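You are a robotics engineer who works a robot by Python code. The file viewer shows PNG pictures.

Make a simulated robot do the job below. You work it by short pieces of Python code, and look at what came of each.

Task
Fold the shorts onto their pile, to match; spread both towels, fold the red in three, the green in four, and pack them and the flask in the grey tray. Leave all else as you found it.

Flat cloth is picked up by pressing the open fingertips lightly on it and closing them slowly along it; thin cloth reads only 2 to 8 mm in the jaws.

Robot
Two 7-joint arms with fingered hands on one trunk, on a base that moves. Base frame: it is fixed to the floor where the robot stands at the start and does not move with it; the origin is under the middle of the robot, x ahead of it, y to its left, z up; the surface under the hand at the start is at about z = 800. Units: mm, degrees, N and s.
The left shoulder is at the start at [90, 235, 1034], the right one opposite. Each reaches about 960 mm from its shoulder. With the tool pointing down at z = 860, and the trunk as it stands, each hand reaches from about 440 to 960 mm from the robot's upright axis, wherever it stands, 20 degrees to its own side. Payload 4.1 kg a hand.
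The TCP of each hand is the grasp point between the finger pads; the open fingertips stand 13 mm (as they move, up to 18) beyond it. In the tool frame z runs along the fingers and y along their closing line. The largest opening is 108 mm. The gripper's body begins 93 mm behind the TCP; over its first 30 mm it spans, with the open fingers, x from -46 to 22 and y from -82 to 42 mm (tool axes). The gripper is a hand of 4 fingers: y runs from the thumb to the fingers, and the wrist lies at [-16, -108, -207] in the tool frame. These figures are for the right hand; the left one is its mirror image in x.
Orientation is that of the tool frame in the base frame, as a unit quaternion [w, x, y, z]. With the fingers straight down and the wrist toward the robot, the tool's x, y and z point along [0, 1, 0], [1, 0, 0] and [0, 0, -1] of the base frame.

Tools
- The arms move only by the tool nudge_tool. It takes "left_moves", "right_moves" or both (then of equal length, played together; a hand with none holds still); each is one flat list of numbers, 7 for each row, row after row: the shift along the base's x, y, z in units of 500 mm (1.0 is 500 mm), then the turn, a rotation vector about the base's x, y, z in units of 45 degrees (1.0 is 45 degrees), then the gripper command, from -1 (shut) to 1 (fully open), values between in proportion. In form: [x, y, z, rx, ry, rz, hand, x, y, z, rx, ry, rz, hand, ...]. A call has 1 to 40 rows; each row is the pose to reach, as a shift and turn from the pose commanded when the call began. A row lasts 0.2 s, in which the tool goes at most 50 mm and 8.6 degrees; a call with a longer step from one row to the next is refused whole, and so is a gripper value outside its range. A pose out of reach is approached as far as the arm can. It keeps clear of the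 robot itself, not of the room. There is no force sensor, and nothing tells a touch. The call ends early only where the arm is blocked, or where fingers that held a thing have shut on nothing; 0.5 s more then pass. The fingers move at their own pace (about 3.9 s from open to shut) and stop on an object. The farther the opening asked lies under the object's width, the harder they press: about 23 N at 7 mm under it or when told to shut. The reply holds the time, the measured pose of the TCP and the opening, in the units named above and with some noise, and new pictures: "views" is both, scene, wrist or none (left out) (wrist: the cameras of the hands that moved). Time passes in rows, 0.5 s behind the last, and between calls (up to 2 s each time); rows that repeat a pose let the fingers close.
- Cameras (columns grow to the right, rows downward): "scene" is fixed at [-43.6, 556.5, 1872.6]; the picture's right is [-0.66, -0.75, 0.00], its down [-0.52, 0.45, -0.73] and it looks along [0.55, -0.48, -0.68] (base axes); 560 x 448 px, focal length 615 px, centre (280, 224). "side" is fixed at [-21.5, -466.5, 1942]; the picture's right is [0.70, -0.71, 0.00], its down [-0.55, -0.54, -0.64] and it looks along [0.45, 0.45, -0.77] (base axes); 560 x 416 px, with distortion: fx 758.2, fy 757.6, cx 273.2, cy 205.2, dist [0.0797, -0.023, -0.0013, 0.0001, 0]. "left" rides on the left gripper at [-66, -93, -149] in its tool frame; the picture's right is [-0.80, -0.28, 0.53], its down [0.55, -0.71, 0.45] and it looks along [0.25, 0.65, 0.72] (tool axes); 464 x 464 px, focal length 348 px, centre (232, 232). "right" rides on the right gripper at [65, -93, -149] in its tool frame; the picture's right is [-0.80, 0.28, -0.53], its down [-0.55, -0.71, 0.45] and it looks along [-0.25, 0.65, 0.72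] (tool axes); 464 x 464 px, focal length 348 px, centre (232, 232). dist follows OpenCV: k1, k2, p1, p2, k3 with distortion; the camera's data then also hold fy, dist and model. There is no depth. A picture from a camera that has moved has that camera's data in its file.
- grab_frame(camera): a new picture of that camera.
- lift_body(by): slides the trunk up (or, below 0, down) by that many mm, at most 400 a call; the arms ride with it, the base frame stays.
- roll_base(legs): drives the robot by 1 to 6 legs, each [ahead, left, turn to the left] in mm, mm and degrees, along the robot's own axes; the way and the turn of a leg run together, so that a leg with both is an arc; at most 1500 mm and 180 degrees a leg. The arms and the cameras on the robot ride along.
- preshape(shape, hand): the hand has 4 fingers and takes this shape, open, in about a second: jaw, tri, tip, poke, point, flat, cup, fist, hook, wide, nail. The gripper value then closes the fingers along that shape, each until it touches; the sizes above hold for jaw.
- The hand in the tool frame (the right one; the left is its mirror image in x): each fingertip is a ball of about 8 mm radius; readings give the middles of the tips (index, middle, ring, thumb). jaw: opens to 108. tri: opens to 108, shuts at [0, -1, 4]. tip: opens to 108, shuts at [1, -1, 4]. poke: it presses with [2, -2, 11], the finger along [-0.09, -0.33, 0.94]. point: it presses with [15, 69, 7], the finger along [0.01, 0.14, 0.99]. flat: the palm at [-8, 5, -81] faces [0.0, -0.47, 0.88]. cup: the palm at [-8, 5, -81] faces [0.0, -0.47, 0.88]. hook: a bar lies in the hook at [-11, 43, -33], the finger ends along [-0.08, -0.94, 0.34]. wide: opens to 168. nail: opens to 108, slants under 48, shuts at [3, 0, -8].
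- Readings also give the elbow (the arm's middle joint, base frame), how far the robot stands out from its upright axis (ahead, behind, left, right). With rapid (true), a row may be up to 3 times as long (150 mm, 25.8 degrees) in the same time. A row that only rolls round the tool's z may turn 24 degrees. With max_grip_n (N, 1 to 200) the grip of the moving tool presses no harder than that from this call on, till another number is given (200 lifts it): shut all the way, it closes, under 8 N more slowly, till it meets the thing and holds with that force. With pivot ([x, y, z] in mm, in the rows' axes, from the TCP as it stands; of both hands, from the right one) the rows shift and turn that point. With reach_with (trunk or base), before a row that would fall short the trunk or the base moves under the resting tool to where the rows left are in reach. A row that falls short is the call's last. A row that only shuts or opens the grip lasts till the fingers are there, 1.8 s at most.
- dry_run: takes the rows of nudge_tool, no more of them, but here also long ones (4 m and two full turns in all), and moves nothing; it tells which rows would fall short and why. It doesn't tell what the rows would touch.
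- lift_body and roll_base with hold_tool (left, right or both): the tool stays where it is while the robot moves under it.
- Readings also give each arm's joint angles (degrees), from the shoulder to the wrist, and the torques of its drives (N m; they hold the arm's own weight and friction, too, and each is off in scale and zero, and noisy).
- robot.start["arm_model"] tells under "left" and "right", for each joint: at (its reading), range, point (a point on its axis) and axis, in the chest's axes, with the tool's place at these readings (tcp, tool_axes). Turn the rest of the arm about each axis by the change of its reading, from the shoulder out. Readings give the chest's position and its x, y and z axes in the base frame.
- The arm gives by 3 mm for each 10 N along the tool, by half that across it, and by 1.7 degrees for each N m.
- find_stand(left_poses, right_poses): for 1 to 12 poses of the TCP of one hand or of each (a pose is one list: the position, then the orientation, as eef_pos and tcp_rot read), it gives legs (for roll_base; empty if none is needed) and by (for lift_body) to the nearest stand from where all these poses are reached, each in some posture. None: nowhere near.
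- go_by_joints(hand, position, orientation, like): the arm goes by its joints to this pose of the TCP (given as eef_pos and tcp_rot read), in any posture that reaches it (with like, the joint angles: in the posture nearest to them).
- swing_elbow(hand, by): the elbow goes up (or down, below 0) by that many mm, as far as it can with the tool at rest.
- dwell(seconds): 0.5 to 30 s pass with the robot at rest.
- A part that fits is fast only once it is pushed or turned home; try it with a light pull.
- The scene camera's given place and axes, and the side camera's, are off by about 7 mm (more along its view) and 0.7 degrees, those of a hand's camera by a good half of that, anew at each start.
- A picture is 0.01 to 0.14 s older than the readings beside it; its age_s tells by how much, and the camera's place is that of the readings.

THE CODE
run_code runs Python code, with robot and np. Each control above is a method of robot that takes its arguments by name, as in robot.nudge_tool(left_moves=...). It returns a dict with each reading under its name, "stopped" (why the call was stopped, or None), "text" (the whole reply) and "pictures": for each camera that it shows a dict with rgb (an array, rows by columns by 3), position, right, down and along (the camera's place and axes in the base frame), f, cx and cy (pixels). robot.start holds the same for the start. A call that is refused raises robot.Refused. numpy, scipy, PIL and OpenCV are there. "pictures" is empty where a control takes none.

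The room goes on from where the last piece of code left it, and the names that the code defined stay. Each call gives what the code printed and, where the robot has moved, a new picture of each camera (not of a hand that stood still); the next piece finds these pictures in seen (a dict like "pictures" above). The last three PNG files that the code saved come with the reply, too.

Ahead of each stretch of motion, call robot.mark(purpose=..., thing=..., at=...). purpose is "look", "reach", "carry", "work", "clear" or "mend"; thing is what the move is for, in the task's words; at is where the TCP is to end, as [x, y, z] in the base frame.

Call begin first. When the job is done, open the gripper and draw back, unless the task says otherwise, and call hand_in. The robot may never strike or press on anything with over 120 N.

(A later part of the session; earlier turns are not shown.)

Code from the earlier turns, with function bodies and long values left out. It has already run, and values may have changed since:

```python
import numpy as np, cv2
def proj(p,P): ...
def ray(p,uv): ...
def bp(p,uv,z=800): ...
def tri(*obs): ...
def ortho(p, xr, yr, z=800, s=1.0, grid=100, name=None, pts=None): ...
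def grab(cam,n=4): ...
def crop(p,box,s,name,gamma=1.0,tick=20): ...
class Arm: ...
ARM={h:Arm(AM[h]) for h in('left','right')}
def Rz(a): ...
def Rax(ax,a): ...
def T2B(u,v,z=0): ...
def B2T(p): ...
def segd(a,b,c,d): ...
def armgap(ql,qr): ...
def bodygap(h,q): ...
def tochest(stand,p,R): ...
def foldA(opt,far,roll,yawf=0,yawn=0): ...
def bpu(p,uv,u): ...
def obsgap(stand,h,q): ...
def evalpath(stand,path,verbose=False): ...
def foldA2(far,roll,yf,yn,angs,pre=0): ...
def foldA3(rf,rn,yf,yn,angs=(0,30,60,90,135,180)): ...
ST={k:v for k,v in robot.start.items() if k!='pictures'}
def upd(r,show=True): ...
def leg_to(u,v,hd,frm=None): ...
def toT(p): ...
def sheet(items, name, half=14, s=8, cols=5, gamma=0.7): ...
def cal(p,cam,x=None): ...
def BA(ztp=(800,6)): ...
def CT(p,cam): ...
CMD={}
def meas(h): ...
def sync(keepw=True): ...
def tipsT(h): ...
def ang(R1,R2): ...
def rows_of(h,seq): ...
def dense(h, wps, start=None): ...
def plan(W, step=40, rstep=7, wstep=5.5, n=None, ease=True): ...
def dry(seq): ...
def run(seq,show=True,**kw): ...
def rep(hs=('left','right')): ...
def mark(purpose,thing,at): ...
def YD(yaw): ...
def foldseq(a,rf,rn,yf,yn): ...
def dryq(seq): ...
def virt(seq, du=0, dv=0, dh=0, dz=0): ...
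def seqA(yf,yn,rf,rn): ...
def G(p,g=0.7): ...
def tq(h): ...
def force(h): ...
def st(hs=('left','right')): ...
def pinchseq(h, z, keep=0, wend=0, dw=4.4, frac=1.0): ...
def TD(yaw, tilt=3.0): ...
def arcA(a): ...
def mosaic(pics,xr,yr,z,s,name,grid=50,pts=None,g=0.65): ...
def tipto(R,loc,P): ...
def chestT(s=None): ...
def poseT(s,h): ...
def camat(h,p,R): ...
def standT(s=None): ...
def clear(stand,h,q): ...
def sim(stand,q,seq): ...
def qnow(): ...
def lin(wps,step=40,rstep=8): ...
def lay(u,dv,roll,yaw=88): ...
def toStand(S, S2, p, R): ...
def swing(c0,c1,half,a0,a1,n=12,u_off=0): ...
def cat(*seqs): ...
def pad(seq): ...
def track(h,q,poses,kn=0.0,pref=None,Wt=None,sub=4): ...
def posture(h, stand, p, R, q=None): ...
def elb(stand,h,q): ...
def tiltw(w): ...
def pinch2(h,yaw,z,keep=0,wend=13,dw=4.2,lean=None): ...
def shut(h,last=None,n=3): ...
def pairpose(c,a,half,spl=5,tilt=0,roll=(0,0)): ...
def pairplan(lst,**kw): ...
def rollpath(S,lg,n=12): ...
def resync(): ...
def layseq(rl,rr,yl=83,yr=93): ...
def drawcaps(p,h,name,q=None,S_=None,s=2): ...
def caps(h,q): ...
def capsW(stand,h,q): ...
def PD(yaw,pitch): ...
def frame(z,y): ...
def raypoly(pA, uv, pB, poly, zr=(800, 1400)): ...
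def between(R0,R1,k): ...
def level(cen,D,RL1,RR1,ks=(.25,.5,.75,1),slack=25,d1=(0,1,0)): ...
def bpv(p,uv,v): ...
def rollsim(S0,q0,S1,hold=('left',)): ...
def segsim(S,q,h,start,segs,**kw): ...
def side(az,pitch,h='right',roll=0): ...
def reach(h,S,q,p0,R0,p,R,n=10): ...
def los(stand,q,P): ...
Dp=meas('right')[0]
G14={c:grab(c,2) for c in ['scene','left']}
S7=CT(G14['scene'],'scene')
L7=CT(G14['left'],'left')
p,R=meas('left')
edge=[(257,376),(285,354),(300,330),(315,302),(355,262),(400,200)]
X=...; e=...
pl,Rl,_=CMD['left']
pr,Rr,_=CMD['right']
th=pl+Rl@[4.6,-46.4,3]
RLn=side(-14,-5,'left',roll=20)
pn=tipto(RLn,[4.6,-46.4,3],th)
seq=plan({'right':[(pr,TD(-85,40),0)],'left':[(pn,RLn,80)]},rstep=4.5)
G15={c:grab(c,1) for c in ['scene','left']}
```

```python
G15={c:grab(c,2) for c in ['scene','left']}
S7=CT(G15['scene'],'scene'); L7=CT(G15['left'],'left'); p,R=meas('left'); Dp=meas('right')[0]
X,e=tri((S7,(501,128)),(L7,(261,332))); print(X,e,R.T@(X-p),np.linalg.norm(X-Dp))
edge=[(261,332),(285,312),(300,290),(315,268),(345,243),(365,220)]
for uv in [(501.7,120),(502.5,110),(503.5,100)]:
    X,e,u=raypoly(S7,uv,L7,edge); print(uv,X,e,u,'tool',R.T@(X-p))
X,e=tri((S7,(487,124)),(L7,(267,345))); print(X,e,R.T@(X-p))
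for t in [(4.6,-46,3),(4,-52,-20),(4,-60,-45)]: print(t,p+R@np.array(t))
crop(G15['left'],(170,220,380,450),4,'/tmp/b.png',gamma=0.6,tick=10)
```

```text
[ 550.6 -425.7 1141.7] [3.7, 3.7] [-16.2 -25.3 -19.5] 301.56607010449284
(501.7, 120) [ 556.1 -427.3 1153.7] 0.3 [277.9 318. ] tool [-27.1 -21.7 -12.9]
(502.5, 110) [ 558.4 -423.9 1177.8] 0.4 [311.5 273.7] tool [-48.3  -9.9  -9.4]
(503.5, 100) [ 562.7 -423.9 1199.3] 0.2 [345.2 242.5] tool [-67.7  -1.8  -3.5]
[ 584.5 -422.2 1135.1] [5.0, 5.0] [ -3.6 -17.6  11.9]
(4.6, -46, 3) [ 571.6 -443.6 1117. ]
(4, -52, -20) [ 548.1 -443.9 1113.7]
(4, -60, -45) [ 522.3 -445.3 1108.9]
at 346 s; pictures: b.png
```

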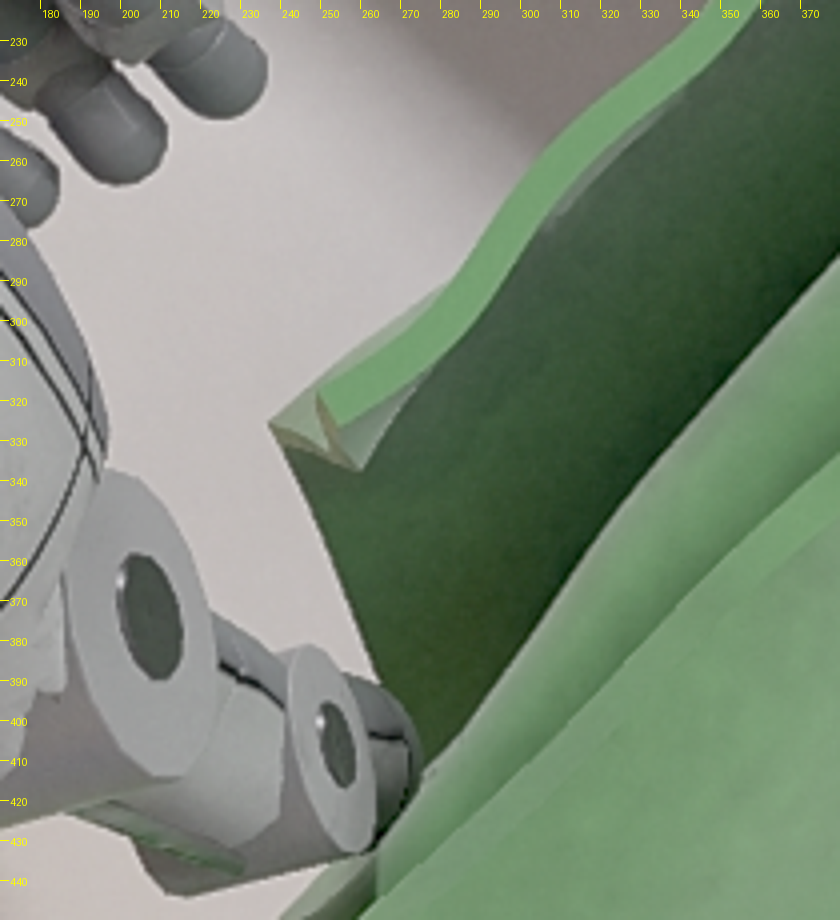

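```python
p,R,w=CMD['left']
def tp(t,w): return (tipto(R,[4,-(w/2+6.5),3],t),R,w)
rows=[tp([574,-445,1130],80),tp([578,-446,1145],74),tp([582,-445,1158],68),tp([584,-443,1164],62)]
print(dryq({'left':rows}),rows[-1][0])
mark('reach','green towel corner',rows[-1][0]); r=run({'left':rows})
G16={c:grab(c,1) for c in ['scene','left']}
crop(G16['scene'],(450,70,540,160),8,'/tmp/a.png',gamma=0.6,tick=10)
crop(G16['left'],(150,200,360,450),4,'/tmp/b.png',gamma=0.6,tick=10)
```

```text
every row is in reach [ 587.9 -409.1 1180.3]
t 346.8 chest z 1180.1
  left [ 587.8 -407.8 1179.5] err [-0.1  1.3 -0.8] 0.3deg w 59.8 q [  75.   -2.  -73.   70.  -36. -108.  164.] elb [ 330.5 -121.5 1074. ]
at 348 s; pictures: scene, left, side, a.png, b.png
```

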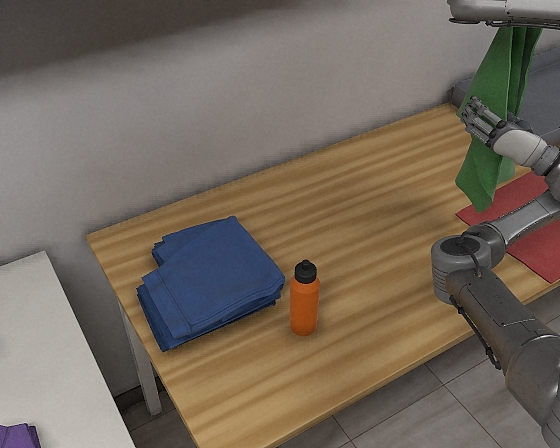

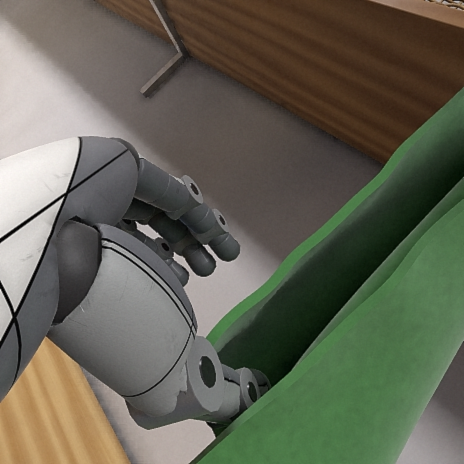

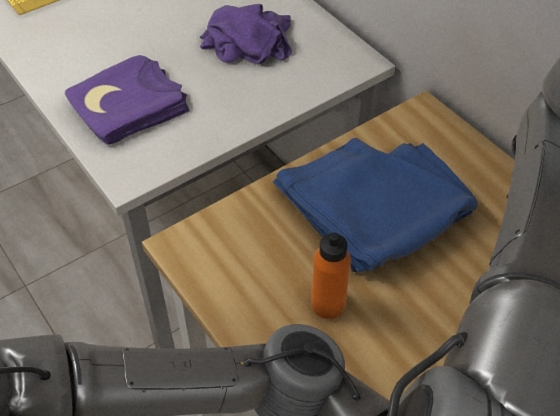

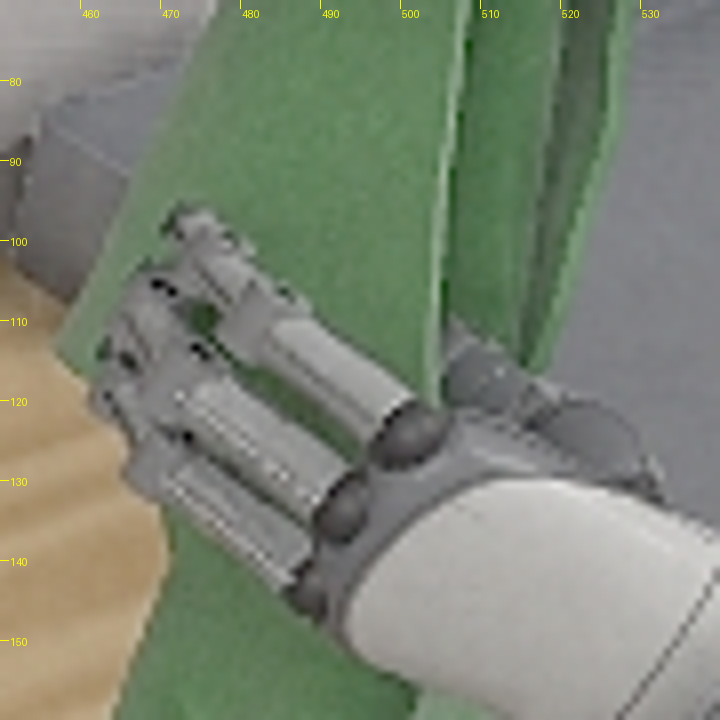

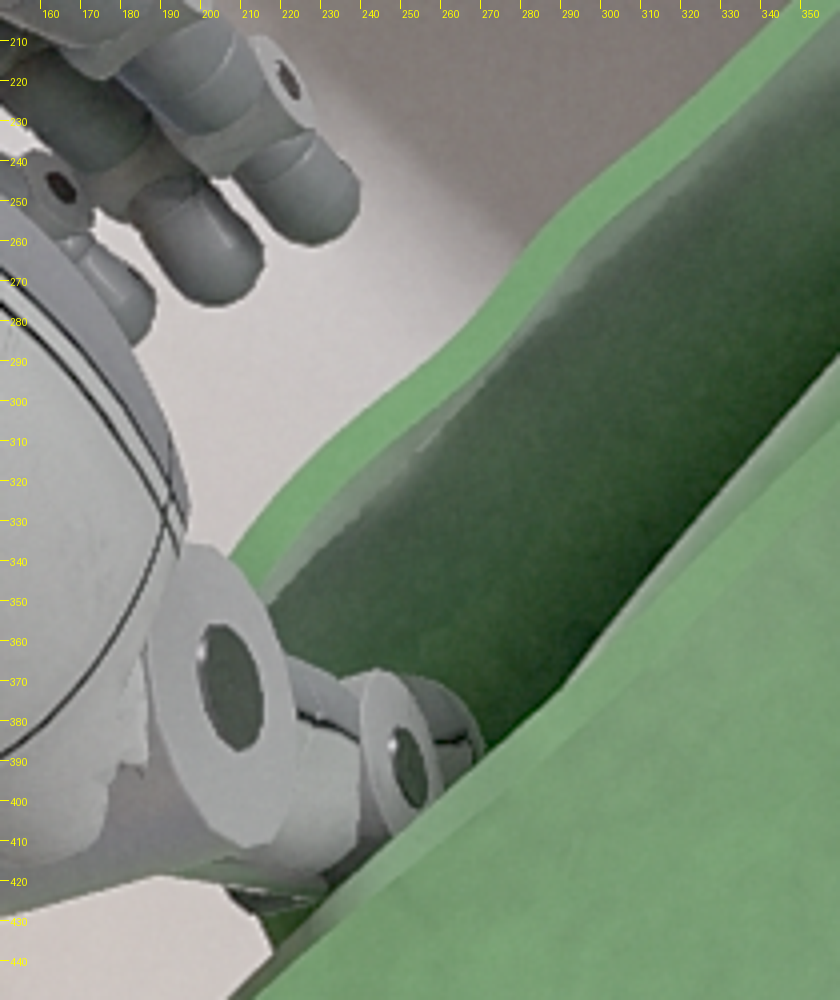

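```python
p,R,w=CMD['left']; pe=np.array([588,-424,1168.]); ws=np.linspace(62,13,10)[1:]
rows=[(p+(pe-p)*(i+1)/len(ws),R,wi) for i,wi in enumerate(ws)]
rows+=shut('left',rows[-1])
mark('reach','green towel corner',pe); r=run({'left':rows}); print(ST['left_fingertips'])
G17={c:grab(c,1) for c in ['scene','left']}
crop(G17['scene'],(450,70,540,160),8,'/tmp/a.png',gamma=0.6,tick=10)
crop(G17['left'],(150,200,360,450),4,'/tmp/b.png',gamma=0.6,tick=10)
```

```text
t 352.4 chest z 1180.9
  left [ 588.5 -422.3 1167.1] err [ 0.5  1.7 -0.9] 0.3deg w 4.4 q [  81.   -2.  -82.   68.  -24. -112.  172.] elb [ 335.3 -131.8 1104. ]
[[-8.5, 7.0, 4.4], [10.4, 7.7, 4.0], [27.0, 2.2, 0.5], [-2.2, -5.6, 0.7]]
at 354 s; pictures: scene, left, side, a.png, b.png
```

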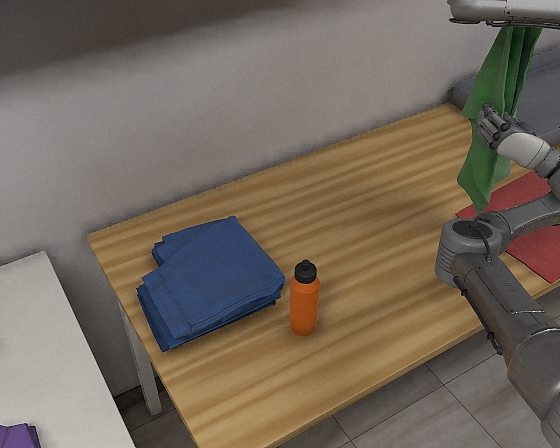

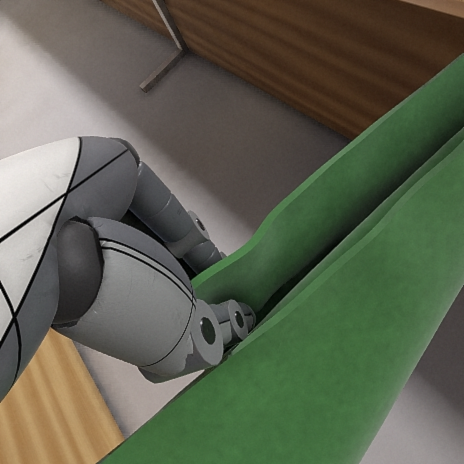

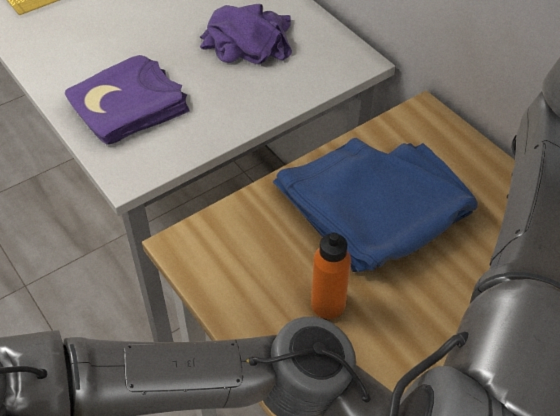

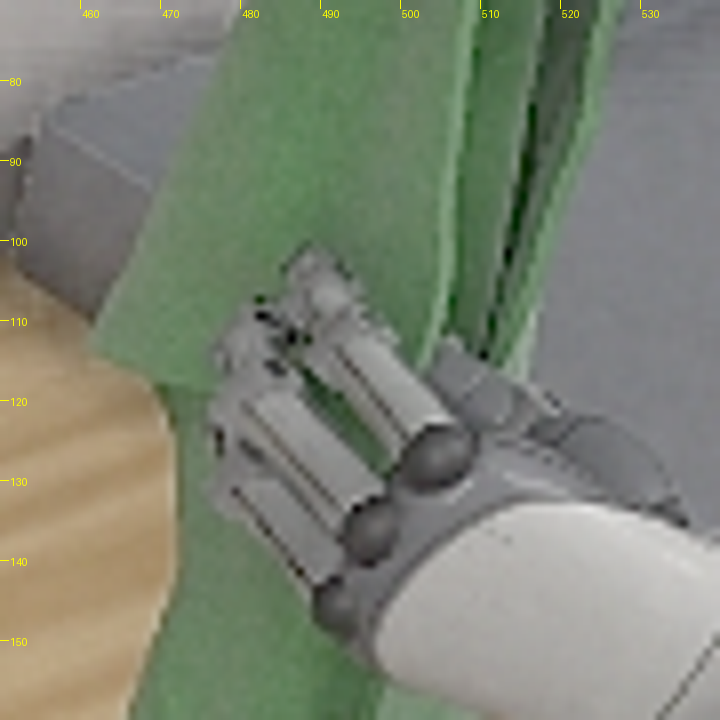

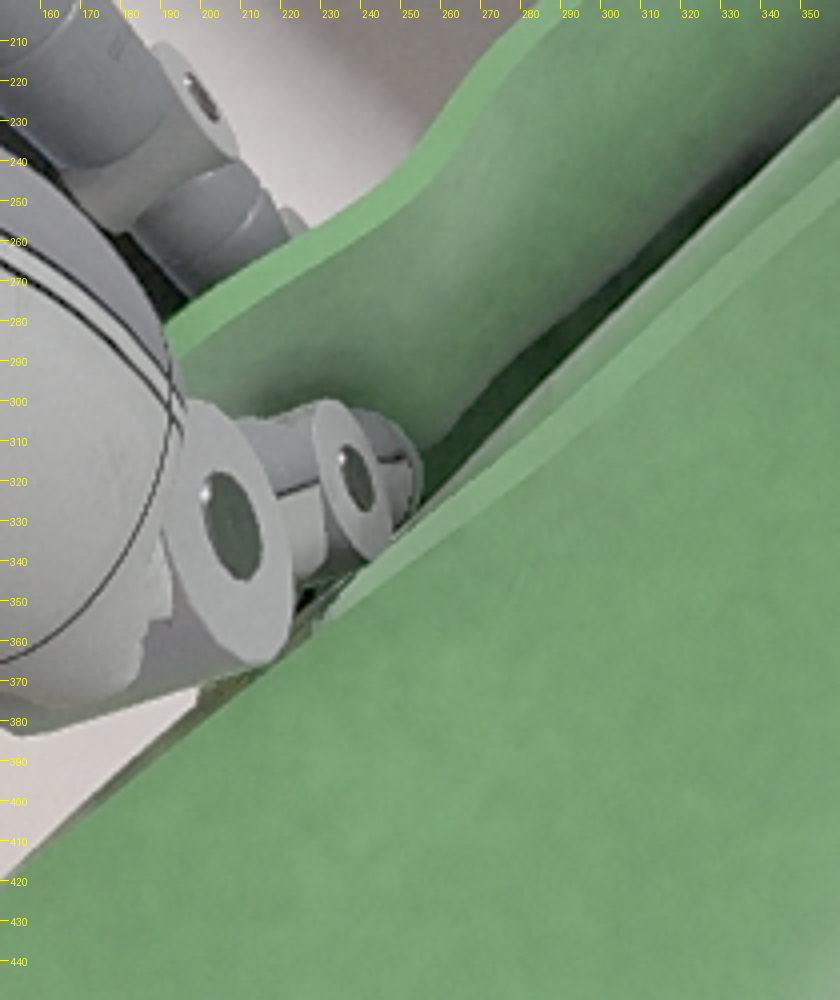

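```python
pl,Rl,_=CMD['left']; pr,Rr,_=CMD['right']; RL=TD(-4,42); RR=TD(4,42)
W={'left':[([578,-375,1178],between(Rl,RL,.15),0),([590,-290,1225],between(Rl,RL,.42),0),([630,-185,1300],between(Rl,RL,.75),0),([690,-103,1365],RL,0)],
   'right':[([598,-450,1428],TD(-70,40),0),([620,-440,1410],TD(-42,41),0),([650,-412,1388],TD(-15,42),0),([690,-367,1365],RR,0)]}
seq=plan(W,step=25,rstep=5.5); r,q=sim(standT(),qnow(),seq); print(len(seq['right']),r,{h:(np.degrees(q[h]).round(),elb(standT(),h,q[h]).round()) for h in q}); d=dryq(seq); print(d)
print([int(np.linalg.norm(a[0]-b[0])) for a,b in zip(seq['left'],seq['right'])])
```

```text
20 {'err': 0, 'flask': 157, 'table': 188, 'shelf': 999, 'wall': 398, 'arms': 75, 'body': 161, 'ext': 690} {'left': (array([102.,  60., -76., 100.,  37., -63.,  79.]), array([ 297.,  202., 1343.])), 'right': (array([ 127.,   57., -115.,   97.,   38.,  -40.,  101.]), array([ 216., -624., 1451.]))}
every row is in reach
[271, 266, 263, 259, 255, 250, 245, 241, 239, 238, 237, 238, 239, 242, 246, 250, 253, 257, 261, 264]
at 354 s; pictures: scene, side
```

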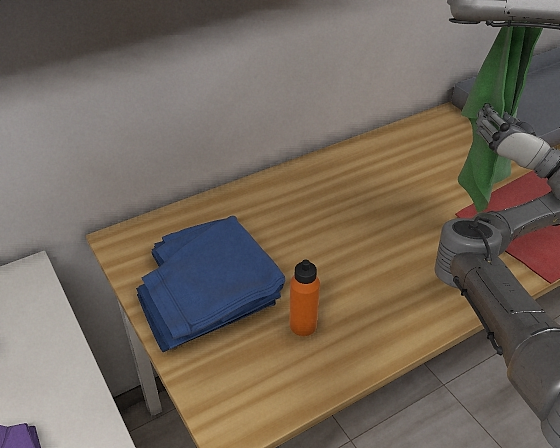

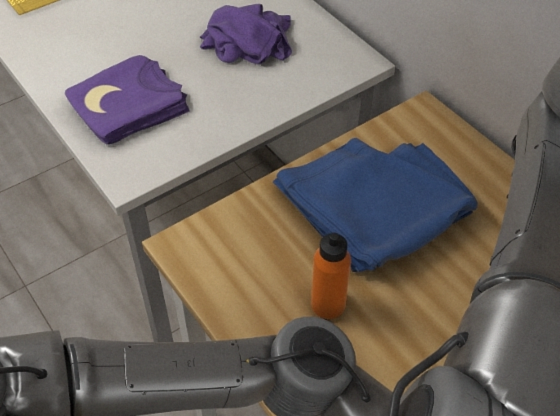

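```python
mark('work','green towel',[690,-235,1365]); r=run(seq)
G18={c:grab(c,1) for c in ['scene','left','right','side']}
crop(G18['scene'],(340,0,560,260),3.5,'/tmp/a.png',gamma=0.6)
```

```text
t 359.6 chest z 1180.2
  left [ 690.8 -102.3 1363.8] err [ 0.8  0.7 -1.2] 0.5deg w 1.9 q [ 90.  53. -55. 100.  32. -73.  67.] elb [ 325.4  190.2 1278. ]
  right [ 690.  -366.  1364.2] err [-0.   1.  -0.8] 0.4deg w 0.0 q [ 129.   58. -117.   98.   38.  -41.  102.] elb [ 211.3 -624.1 1457. ]
at 362 s; pictures: scene, right, left, side, a.png
```

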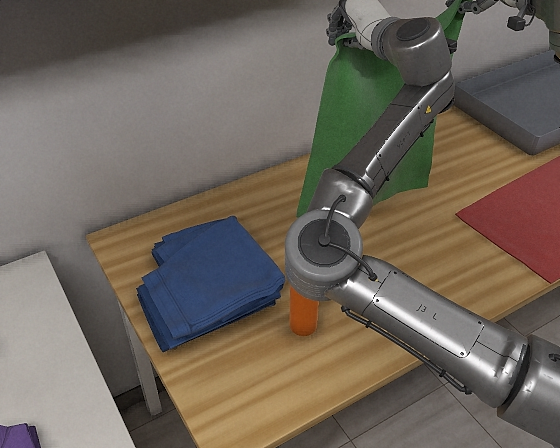

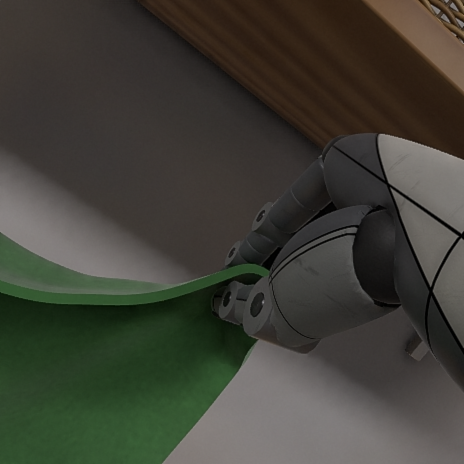

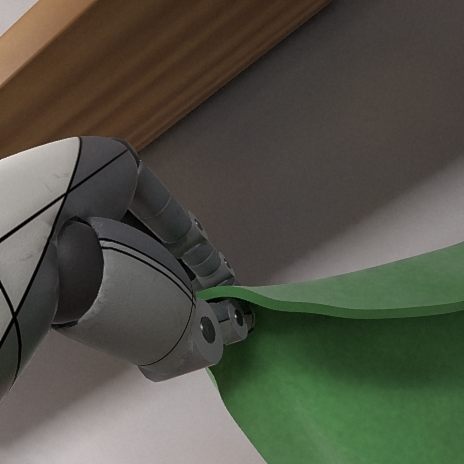

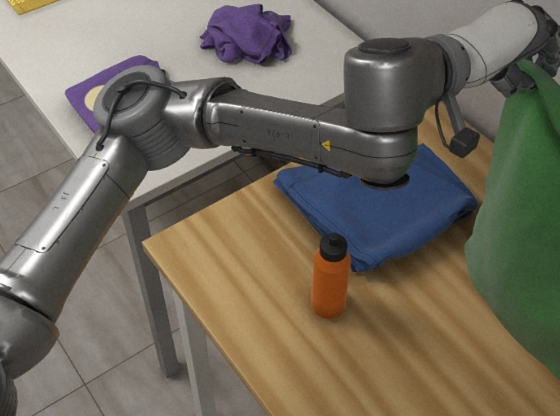

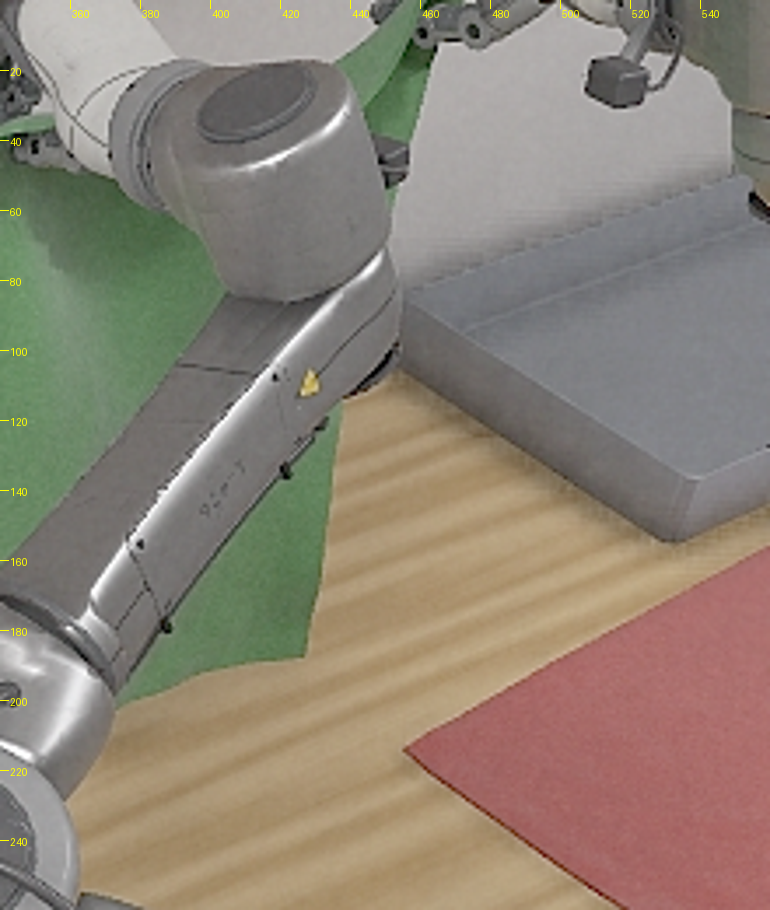

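```python
G18={c:grab(c,2) for c in ['scene','left','right','side']}
S7=CT(G18['scene'],'scene'); D7=CT(G18['side'],'side')
def bu(p,uv,u):
    o,d=ray(p,uv); return o+d*(u-o[0])/d[0]
crop(G18['scene'],(280,100,460,260),5,'/tmp/a.png',gamma=0.6)
crop(G18['side'],(420,40,560,416),2.5,'/tmp/b.png',gamma=0.6)
for u in (670,690,710): print(u,bu(S7,(427,187.5),u),bu(D7,(466,250),u),bu(S7,(297,216),u))
L7=CT(G18['left'],'left'); R7=CT(G18['right'],'right')
le=[(197,295),(240,292),(290,306),(350,313),(420,312),(464,306)]
for uv in [(240,270),(200,283),(150,298),(100,300),(50,299),(0,290)]: print(uv,raypoly(R7,uv,L7,le,zr=(1200,1450)))
```

```text
670 [ 670.  -373.1  915.1] [ 670.   -89.  1034.8] [670.    4.2 999.7]
690 [ 690.  -395.8  891.4] [ 690.   -76.8 1005.1] [690.   -9.  978.1]
710 [ 710.  -418.4  867.7] [710.  -64.5 975.5] [710.  -22.2 956.5]
(240, 270) (array([1672.4, -629.9, 1200.1]), np.float64(173.5), array([433. , 135.2]))
(200, 283) (array([1259.2, -460.1, 1200.1]), np.float64(138.7), array([453.3, 167.7]))
(150, 298) (array([1034.9, -365.5, 1200.1]), np.float64(99.4), array([475.8, 207.3]))
(100, 300) (array([ 943.5, -306. , 1200.1]), np.float64(62.1), array([474.5, 244.8]))
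(50, 299) (array([ 886.1, -262.7, 1200. ]), np.float64(26.3), array([468.1, 280. ]))
(0, 290) (array([ 831.5, -229.5, 1214.1]), np.float64(0.1), array([460.3, 306.4]))
at 363 s; pictures: a.png, b.png
```

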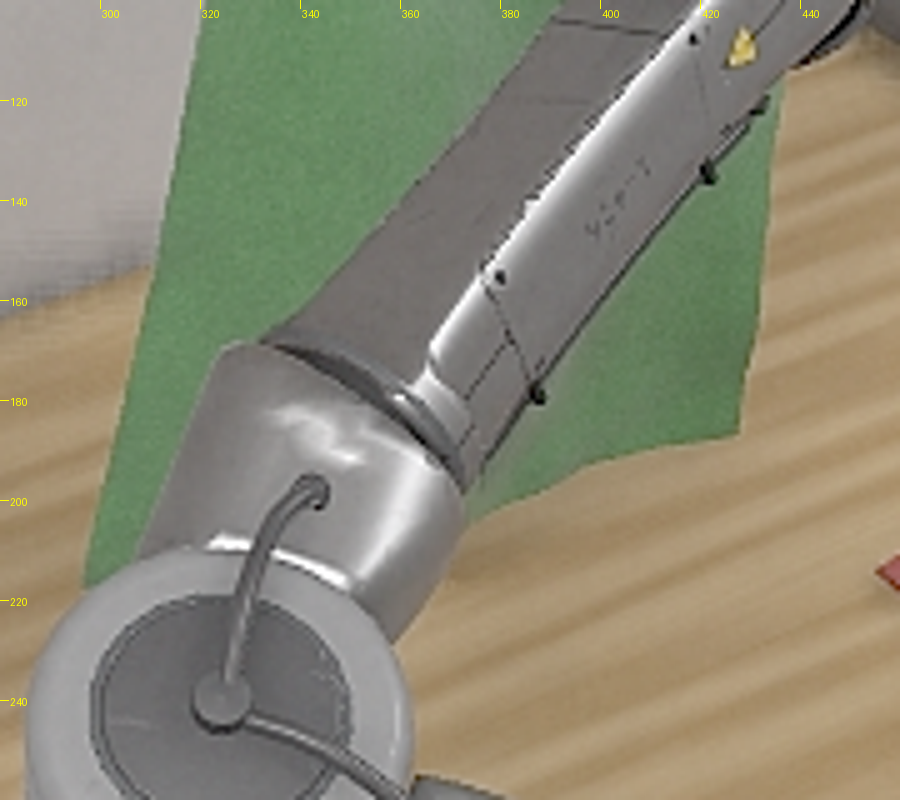

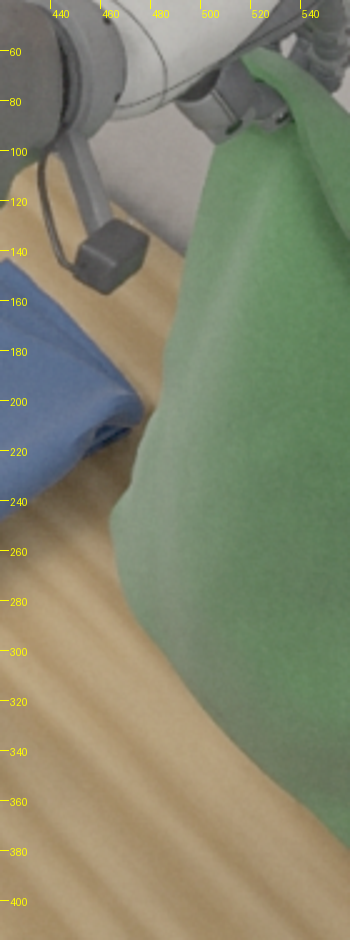

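```python
print(tri((S7,(297,217)),(D7,(465,248))))
crop(G18['left'],(160,220,464,400),3,'/tmp/a.png',gamma=0.6)
crop(G18['right'],(0,220,304,400),3,'/tmp/b.png',gamma=0.6)
crop(G18['scene'],(320,0,480,90),6,'/tmp/c.png',gamma=0.6)
for nm,pc,pts in (('L',L7,le),('R',R7,[(268,272),(240,270),(200,283),(150,298),(100,300),(50,299),(0,290)])):
    print(nm,pc['position'])
    for uv in pts:
        print('  ',uv,[bu(pc,uv,u).round() for u in (650,670,690)])
```

```text
(array([742.1, -41. , 924. ]), [3.6, 3.6])
L [ 521.9 -156.3 1414. ]
   (197, 295) [array([ 650., -107., 1389.]), array([ 670.,  -99., 1385.]), array([ 690.,  -92., 1381.])]
   (240, 292) [array([ 650., -122., 1380.]), array([ 670., -117., 1375.]), array([ 690., -111., 1370.])]
   (290, 306) [array([ 650., -135., 1365.]), array([ 670., -131., 1358.]), array([ 690., -128., 1350.])]
   (350, 313) [array([ 650., -152., 1351.]), array([ 670., -151., 1341.]), array([ 690., -151., 1331.])]
   (420, 312) [array([ 650., -174., 1337.]), array([ 670., -176., 1325.]), array([ 690., -179., 1313.])]
   (464, 306) [array([ 650., -188., 1331.]), array([ 670., -193., 1318.]), array([ 690., -198., 1305.])]
R [ 513.9 -311.6 1410.9]
   (268, 272) [array([ 650., -359., 1392.]), array([ 670., -366., 1389.]), array([ 690., -373., 1386.])]
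   (240, 270) [array([ 650., -349., 1386.]), array([ 670., -355., 1382.]), array([ 690., -360., 1379.])]
   (200, 283) [array([ 650., -339., 1372.]), array([ 670., -343., 1367.]), array([ 690., -347., 1361.])]
   (150, 298) [array([ 650., -326., 1356.]), array([ 670., -328., 1348.]), array([ 690., -330., 1340.])]
   (100, 300) [array([ 650., -310., 1344.]), array([ 670., -310., 1334.]), array([ 690., -309., 1324.])]
   (50, 299) [array([ 650., -294., 1334.]), array([ 670., -291., 1322.]), array([ 690., -288., 1311.])]
   (0, 290) [array([ 650., -276., 1327.]), array([ 670., -271., 1314.]), array([ 690., -266., 1302.])]
at 363 s; pictures: a.png, b.png, c.png
```

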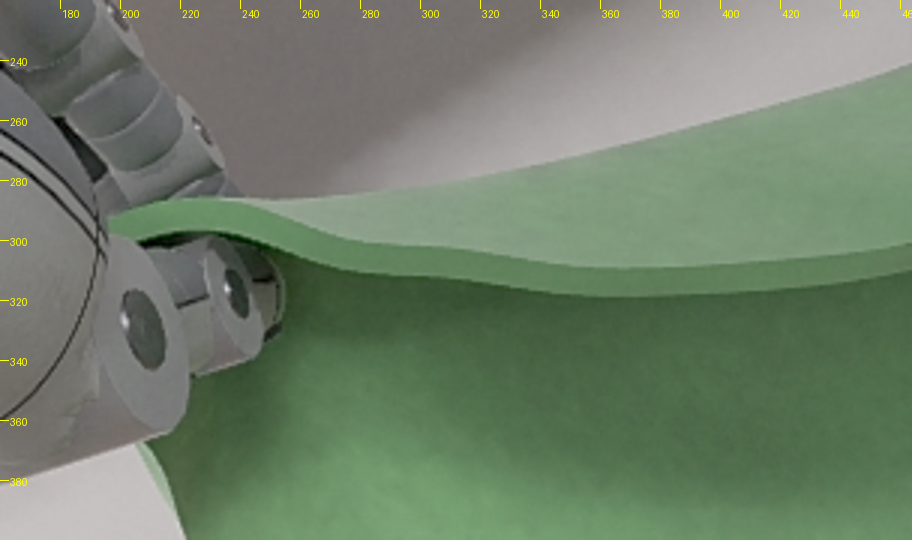

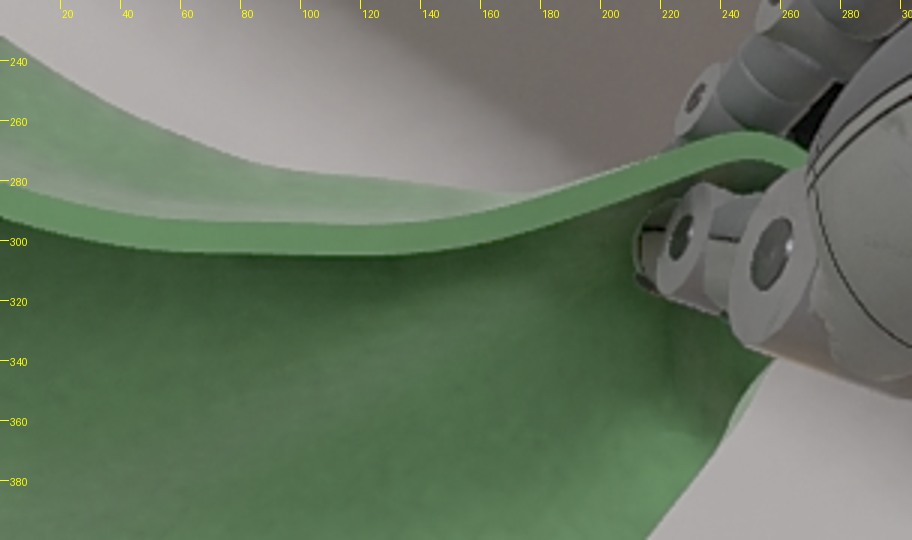

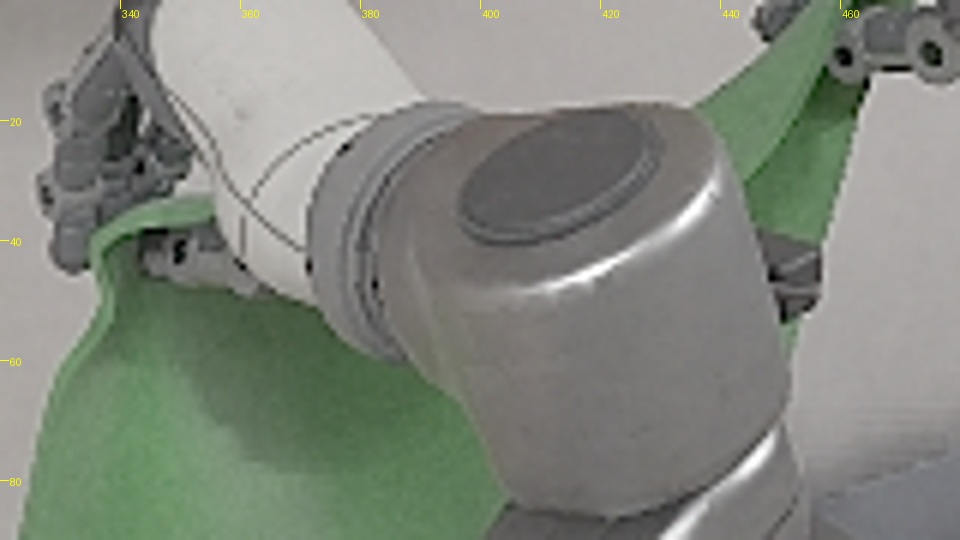

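```python
vc=-236
lst=[pairpose([800,vc,1330],0,136,4,48),pairpose([892,vc,1280],0,137,4,52),pairpose([880,vc,1240],0,137,4,52),pairpose([760,vc,1128],0,137,4,48),pairpose([600,vc,975],0,137,4,42),pairpose([490,vc,868],0,137,4,40),pairpose([452,vc,838],0,137,4,40),pairpose([425,vc,831],0,137,4,40)]
seq=pairplan(lst,step=30); r,q=sim(standT(),qnow(),seq); print(len(seq['right']),r,{h:(np.degrees(q[h]).round(),elb(standT(),h,q[h]).round()) for h in q}); d=dryq(seq); print(d)
```

```text
31 {'err': 0, 'flask': 96, 'table': 6, 'shelf': 87, 'wall': 215, 'arms': 115, 'body': 152, 'ext': 695} {'left': (array([ 21.,  45., -72., 123., -45., -76.,  93.]), array([127., 255., 917.])), 'right': (array([  53.,   51., -108.,  123.,  -38.,  -87.,  119.]), array([ 218., -713., 1047.]))}
every row is in reach
at 363 s; pictures: scene, side
```

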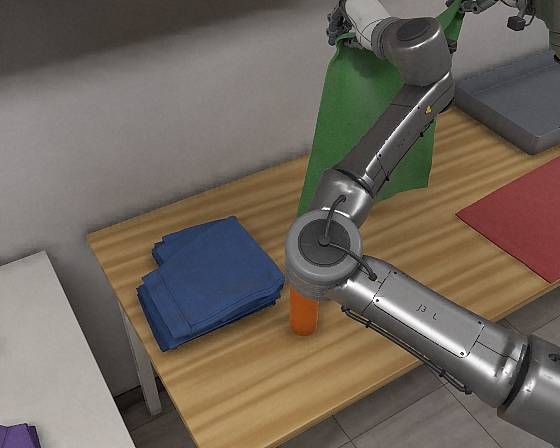

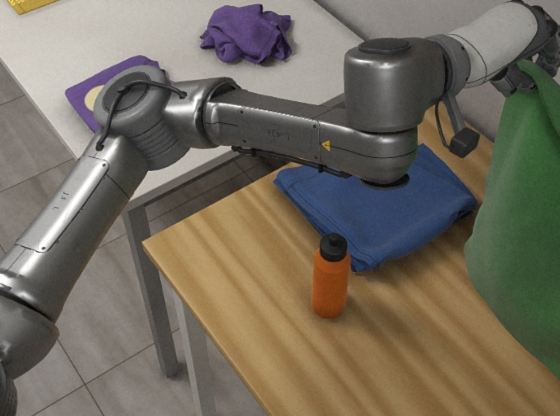

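```python
seq=pairplan(lst[:-2]+[pairpose([450,vc,838],0,137,4,38)],step=30)
mark('work','green towel',[450,vc,838]); r=run(seq)
G19={c:grab(c,2) for c in ['scene','left','right','side']}
mosaic([('scene',G19['scene']),('left',G19['left']),('right',G19['right'])],(330,1000),(-520,20),804,0.8,'/tmp/a.png')
```

```text
t 370.1 chest z 1181.6
  left [449.9 -97.8 837.6] err [-0.1  1.2 -0.4] 0.3deg w 1.9 q [ 25.  45. -71. 123. -39. -76.  92.] elb [145.8 254.5 929. ]
  right [ 450.1 -371.8  838. ] err [ 0.1  1.2 -0. ] 0.2deg w 0.0 q [  63.   51. -116.  123.  -31.  -88.  126.] elb [ 255.3 -696.7 1095. ]
at 370 s; pictures: scene, right, left, side, a.png
```

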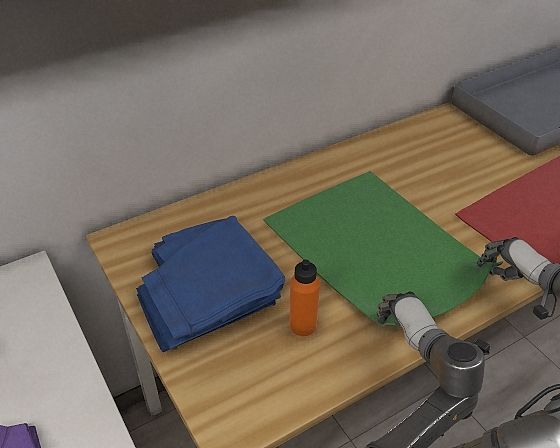

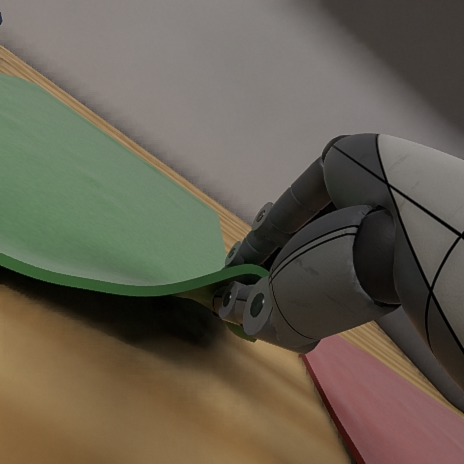

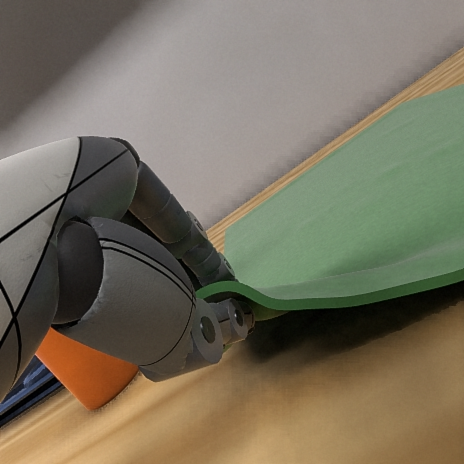

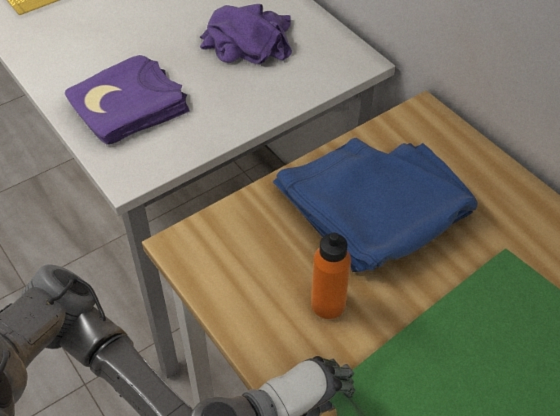

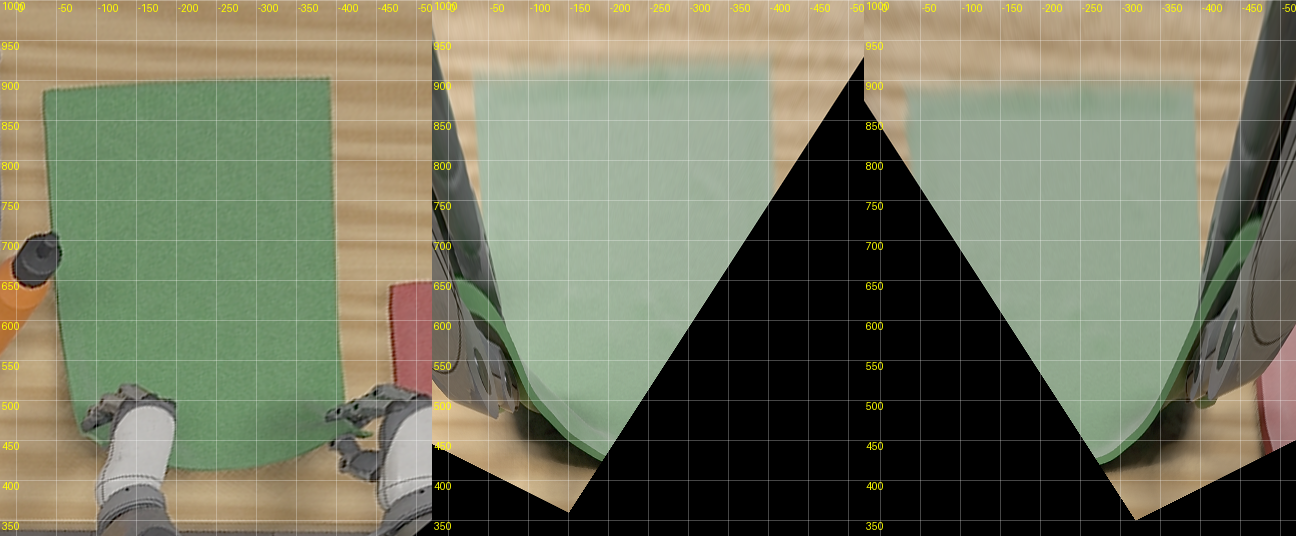

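```python
def setw(pp,w): return tuple((p,R,w) for p,R,_ in pp)
a=pairpose([441,-234,831],0,143,4,36)
s1=pairplan([a],step=10)
s2={'left':[setw(a,w)[0] for w in (10,18,26,32,34,34)],'right':[setw(a,w)[1] for w in (10,18,26,32,34,34)]}
save={h:CMD[h] for h in CMD}
for h,i in (('left',0),('right',1)): CMD[h]=list(setw(a,34)[i])
s3=pairplan([setw(pairpose([410,-234,833],0,146,4,34),36),setw(pairpose([382,-234,842],0,150,4,28),42),setw(pairpose([385,-234,900],0,152,10,15),55)],step=22)
CMD.update(save)
seq=cat(cat(s1,s2),s3); r,q=sim(standT(),qnow(),seq); d=dryq(seq); print(len(seq['left']),r,d)
if 'every row' in d:
    mark('work','green towel',[441,-234,831]); r=run(s1,show=False)
    mark('clear','green towel',[385,-234,900]); r=run(cat(s2,s3))
    G20={c:grab(c,2) for c in ['scene','left','right','side']}
    mosaic([('scene',G20['scene']),('left',G20['left']),('right',G20['right'])],(330,1000),(-520,20),804,0.8,'/tmp/a.png')
```

```text
15 {'err': 9, 'flask': 137, 'table': -49, 'shelf': 999, 'wall': 636, 'arms': 129, 'body': -24, 'ext': 374} every row is in reach
t 376.1 chest z 1181.0
  left [384.9 -81.8 900. ] err [-0.1  0.2 -0. ] 0.3deg w 54.2 q [  8.  14. -31. 144.  -8. -97.  27.] elb [ 58.   93.2 814. ]
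  right [ 385.1 -385.3  899.8] err [ 0.1  0.7 -0.2] 0.1deg w 54.6 q [  86.   63. -126.  144.   -6.  -73.  122.] elb [ 247.4 -721.4 1239. ]
at 376 s; pictures: scene, right, left, side, a.png
```

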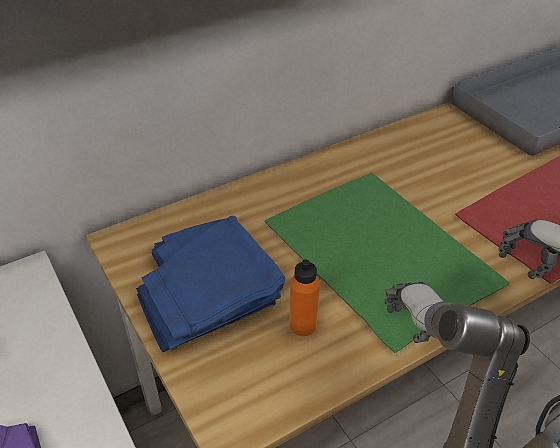

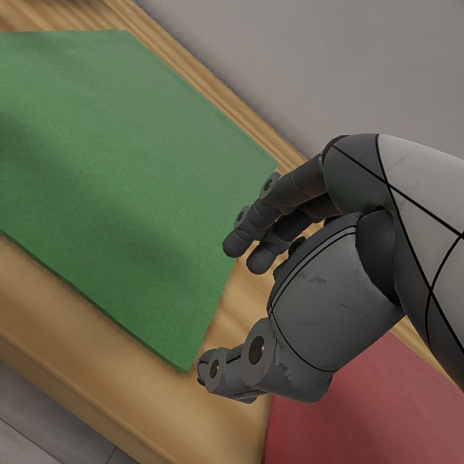

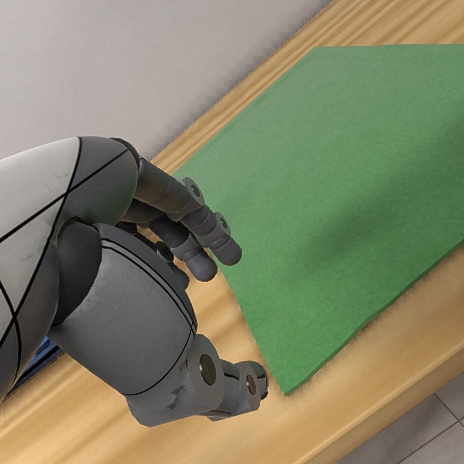

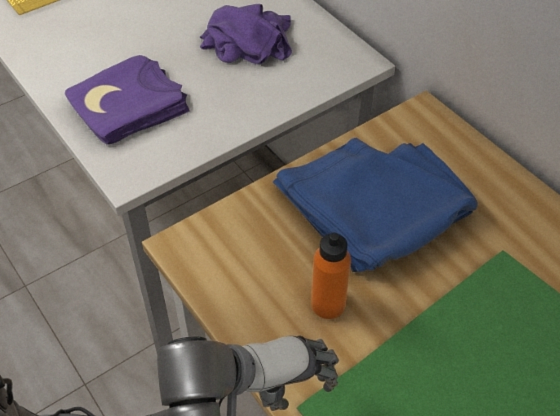

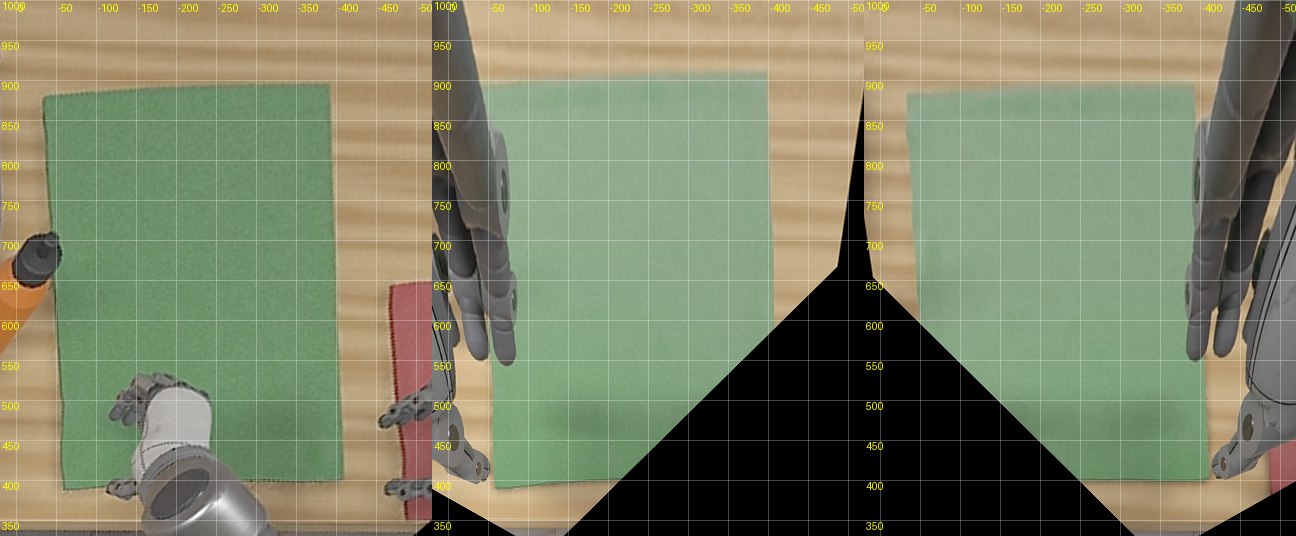

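```python
S7=CT(G20['scene'],'scene'); print(bp(S7,(455,214),805))
crop(G20['scene'],(440,160,560,300),7,'/tmp/a.png',gamma=0.6,tick=10)
skew=4.4; ax=Rz(skew)@np.array([0,-1,0.]); nu=Rz(skew)@np.array([1,0,0.]); O=np.array([499,-479,0.])
def rp(s,t,z): return O+ax*s+nu*t+[0,0,z]
S1=(-20,-740,skew,1181.)
for S1 in [(-20,-740,4,1181.),(-60,-720,4,1181.),(-60,-720,4,1100.)]:
  for far in ('right','left'):
    print(S1,far)
    for s in (25,380,567,200):
        out=[]; q={}
        for h in ('left','right'):
            R=TD(skew+(-90 if h=='left' else 90),3); p=rp(s,95 if h==far else -95,815)
            q[h]=posture(h,S1,p,R); pc,Rc=tochest(S1,p,R); x,Rx,pts,_=ARM[h].fk(q[h])
            out.append((np.degrees(q[h]).round().astype(int).tolist(),int(np.linalg.norm(x-pc)),int(np.linalg.norm(pts[5]-pts[1])),int(elb(S1,h,q[h])[2]),int(bodygap(h,q[h]))))
        print('   ',s,out,int(armgap(q['left'],q['right'])))
```

```text
[ 642.9 -467.5  805. ]
(-20, -740, 4, 1181.0) right
    25 [([25, 64, -40, 131, 85, -59, -34], 0, 420, 1030, 294), ([65, 7, -60, 68, 78, -57, -29], 0, 666, 1031, 247)] 96
    380 [([54, 22, -73, 114, 53, -58, 8], 0, 493, 984, 192), ([45, 43, -41, 92, 91, -72, -48], 0, 591, 1008, 344)] 96
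    567 [([66, -4, -76, 83, 55, -52, 9], 0, 616, 1015, 198), ([39, 51, -27, 80, 98, -85, -69], 0, 633, 1020, 364)] 96
    200 [([42, 45, -63, 129, 63, -57, -7], 0, 421, 995, 213), ([55, 28, -54, 89, 81, -63, -33], 0, 605, 1010, 308)] 96
(-20, -740, 4, 1181.0) left
    25 [([41, 44, -34, 92, 90, -77, -52], 0, 593, 996, 343), ([57, 16, -75, 108, 53, -56, 10], 0, 516, 990, 196)] 96
    380 [([61, 12, -57, 75, 75, -60, -28], 0, 647, 1014, 259), ([32, 62, -50, 131, 80, -56, -28], 0, 416, 1035, 273)] 96
    567 [([76, -15, -61, 34, 85, -51, -38], 31, 723, 1076, 173), ([8, 66, -14, 119, 100, -74, -59], 0, 478, 1026, 378)] 97
    200 [([50, 32, -48, 92, 81, -67, -36], 0, 594, 997, 314), ([46, 39, -67, 126, 60, -57, -2], 0, 435, 991, 202)] 96
(-60, -720, 4, 1181.0) right
    25 [([29, 58, -42, 125, 84, -63, -34], 0, 450, 1013, 313), ([67, 6, -55, 59, 81, -60, -38], 0, 688, 1040, 245)] 96
    380 [([57, 18, -71, 105, 58, -56, 3], 0, 534, 994, 232), ([48, 40, -39, 81, 92, -76, -56], 0, 630, 1014, 340)] 96
    567 [([68, -9, -72, 71, 62, -50, -1], 0, 657, 1029, 183), ([45, 47, -28, 65, 97, -88, -77], 0, 675, 1034, 363)] 80
    200 [([45, 41, -62, 122, 66, -58, -10], 0, 460, 994, 243), ([56, 26, -50, 79, 85, -66, -42], 0, 636, 1016, 305)] 96
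(-60, -720, 4, 1181.0) left
    25 [([46, 39, -35, 82, 89, -77, -55], 0, 626, 1002, 334), ([58, 19, -72, 106, 59, -56, 2], 0, 532, 998, 231)] 96
    380 [([66, 5, -53, 58, 78, -61, -38], 0, 689, 1034, 239), ([32, 60, -44, 124, 87, -60, -35], 0, 454, 1027, 318)] 96
    567 [([80, -21, -58, 18, 92, -52, -49], 86, 727, 1090, 150), ([13, 64, -15, 110, 101, -79, -63], 0, 518, 1019, 376)] 72
    200 [([54, 26, -47, 80, 82, -68, -41], 0, 634, 1005, 300), ([46, 41, -63, 122, 67, -57, -10], 0, 462, 999, 244)] 96
(-60, -720, 4, 1100.0) right
    25 [([32, 59, -32, 130, 91, -71, -28], 0, 426, 950, 312), ([71, 10, -53, 66, 82, -65, -31], 0, 671, 993, 267)] 96
    380 [([62, 19, -65, 110, 63, -63, 7], 0, 513, 950, 233), ([52, 43, -35, 87, 95, -81, -49], 0, 612, 964, 357)] 96
    567 [([74, -6, -67, 77, 65, -57, 4], 0, 639, 987, 206), ([48, 51, -24, 71, 99, -93, -70], 0, 659, 981, 378)] 65
    200 [([50, 42, -54, 127, 73, -65, -5], 0, 435, 942, 244), ([61, 29, -47, 85, 87, -71, -35], 0, 618, 969, 324)] 96
(-60, -720, 4, 1100.0) left
    25 [([50, 41, -32, 88, 92, -83, -48], 0, 608, 950, 350), ([63, 20, -66, 111, 64, -62, 7], 0, 510, 957, 231)] 96
    380 [([70, 8, -50, 66, 79, -67, -31], 0, 672, 985, 261), ([35, 62, -35, 129, 93, -68, -29], 0, 430, 969, 317)] 96
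    567 [([89, -21, -52, 16, 91, -57, -47], 59, 727, 1060, 156), ([15, 62, -3, 115, 104, -89, -54], 0, 498, 939, 377)] 81
    200 [([59, 28, -44, 86, 84, -74, -35], 0, 616, 957, 318), ([51, 43, -56, 127, 74, -64, -5], 0, 437, 952, 245)] 96
at 376 s; pictures: a.png
```

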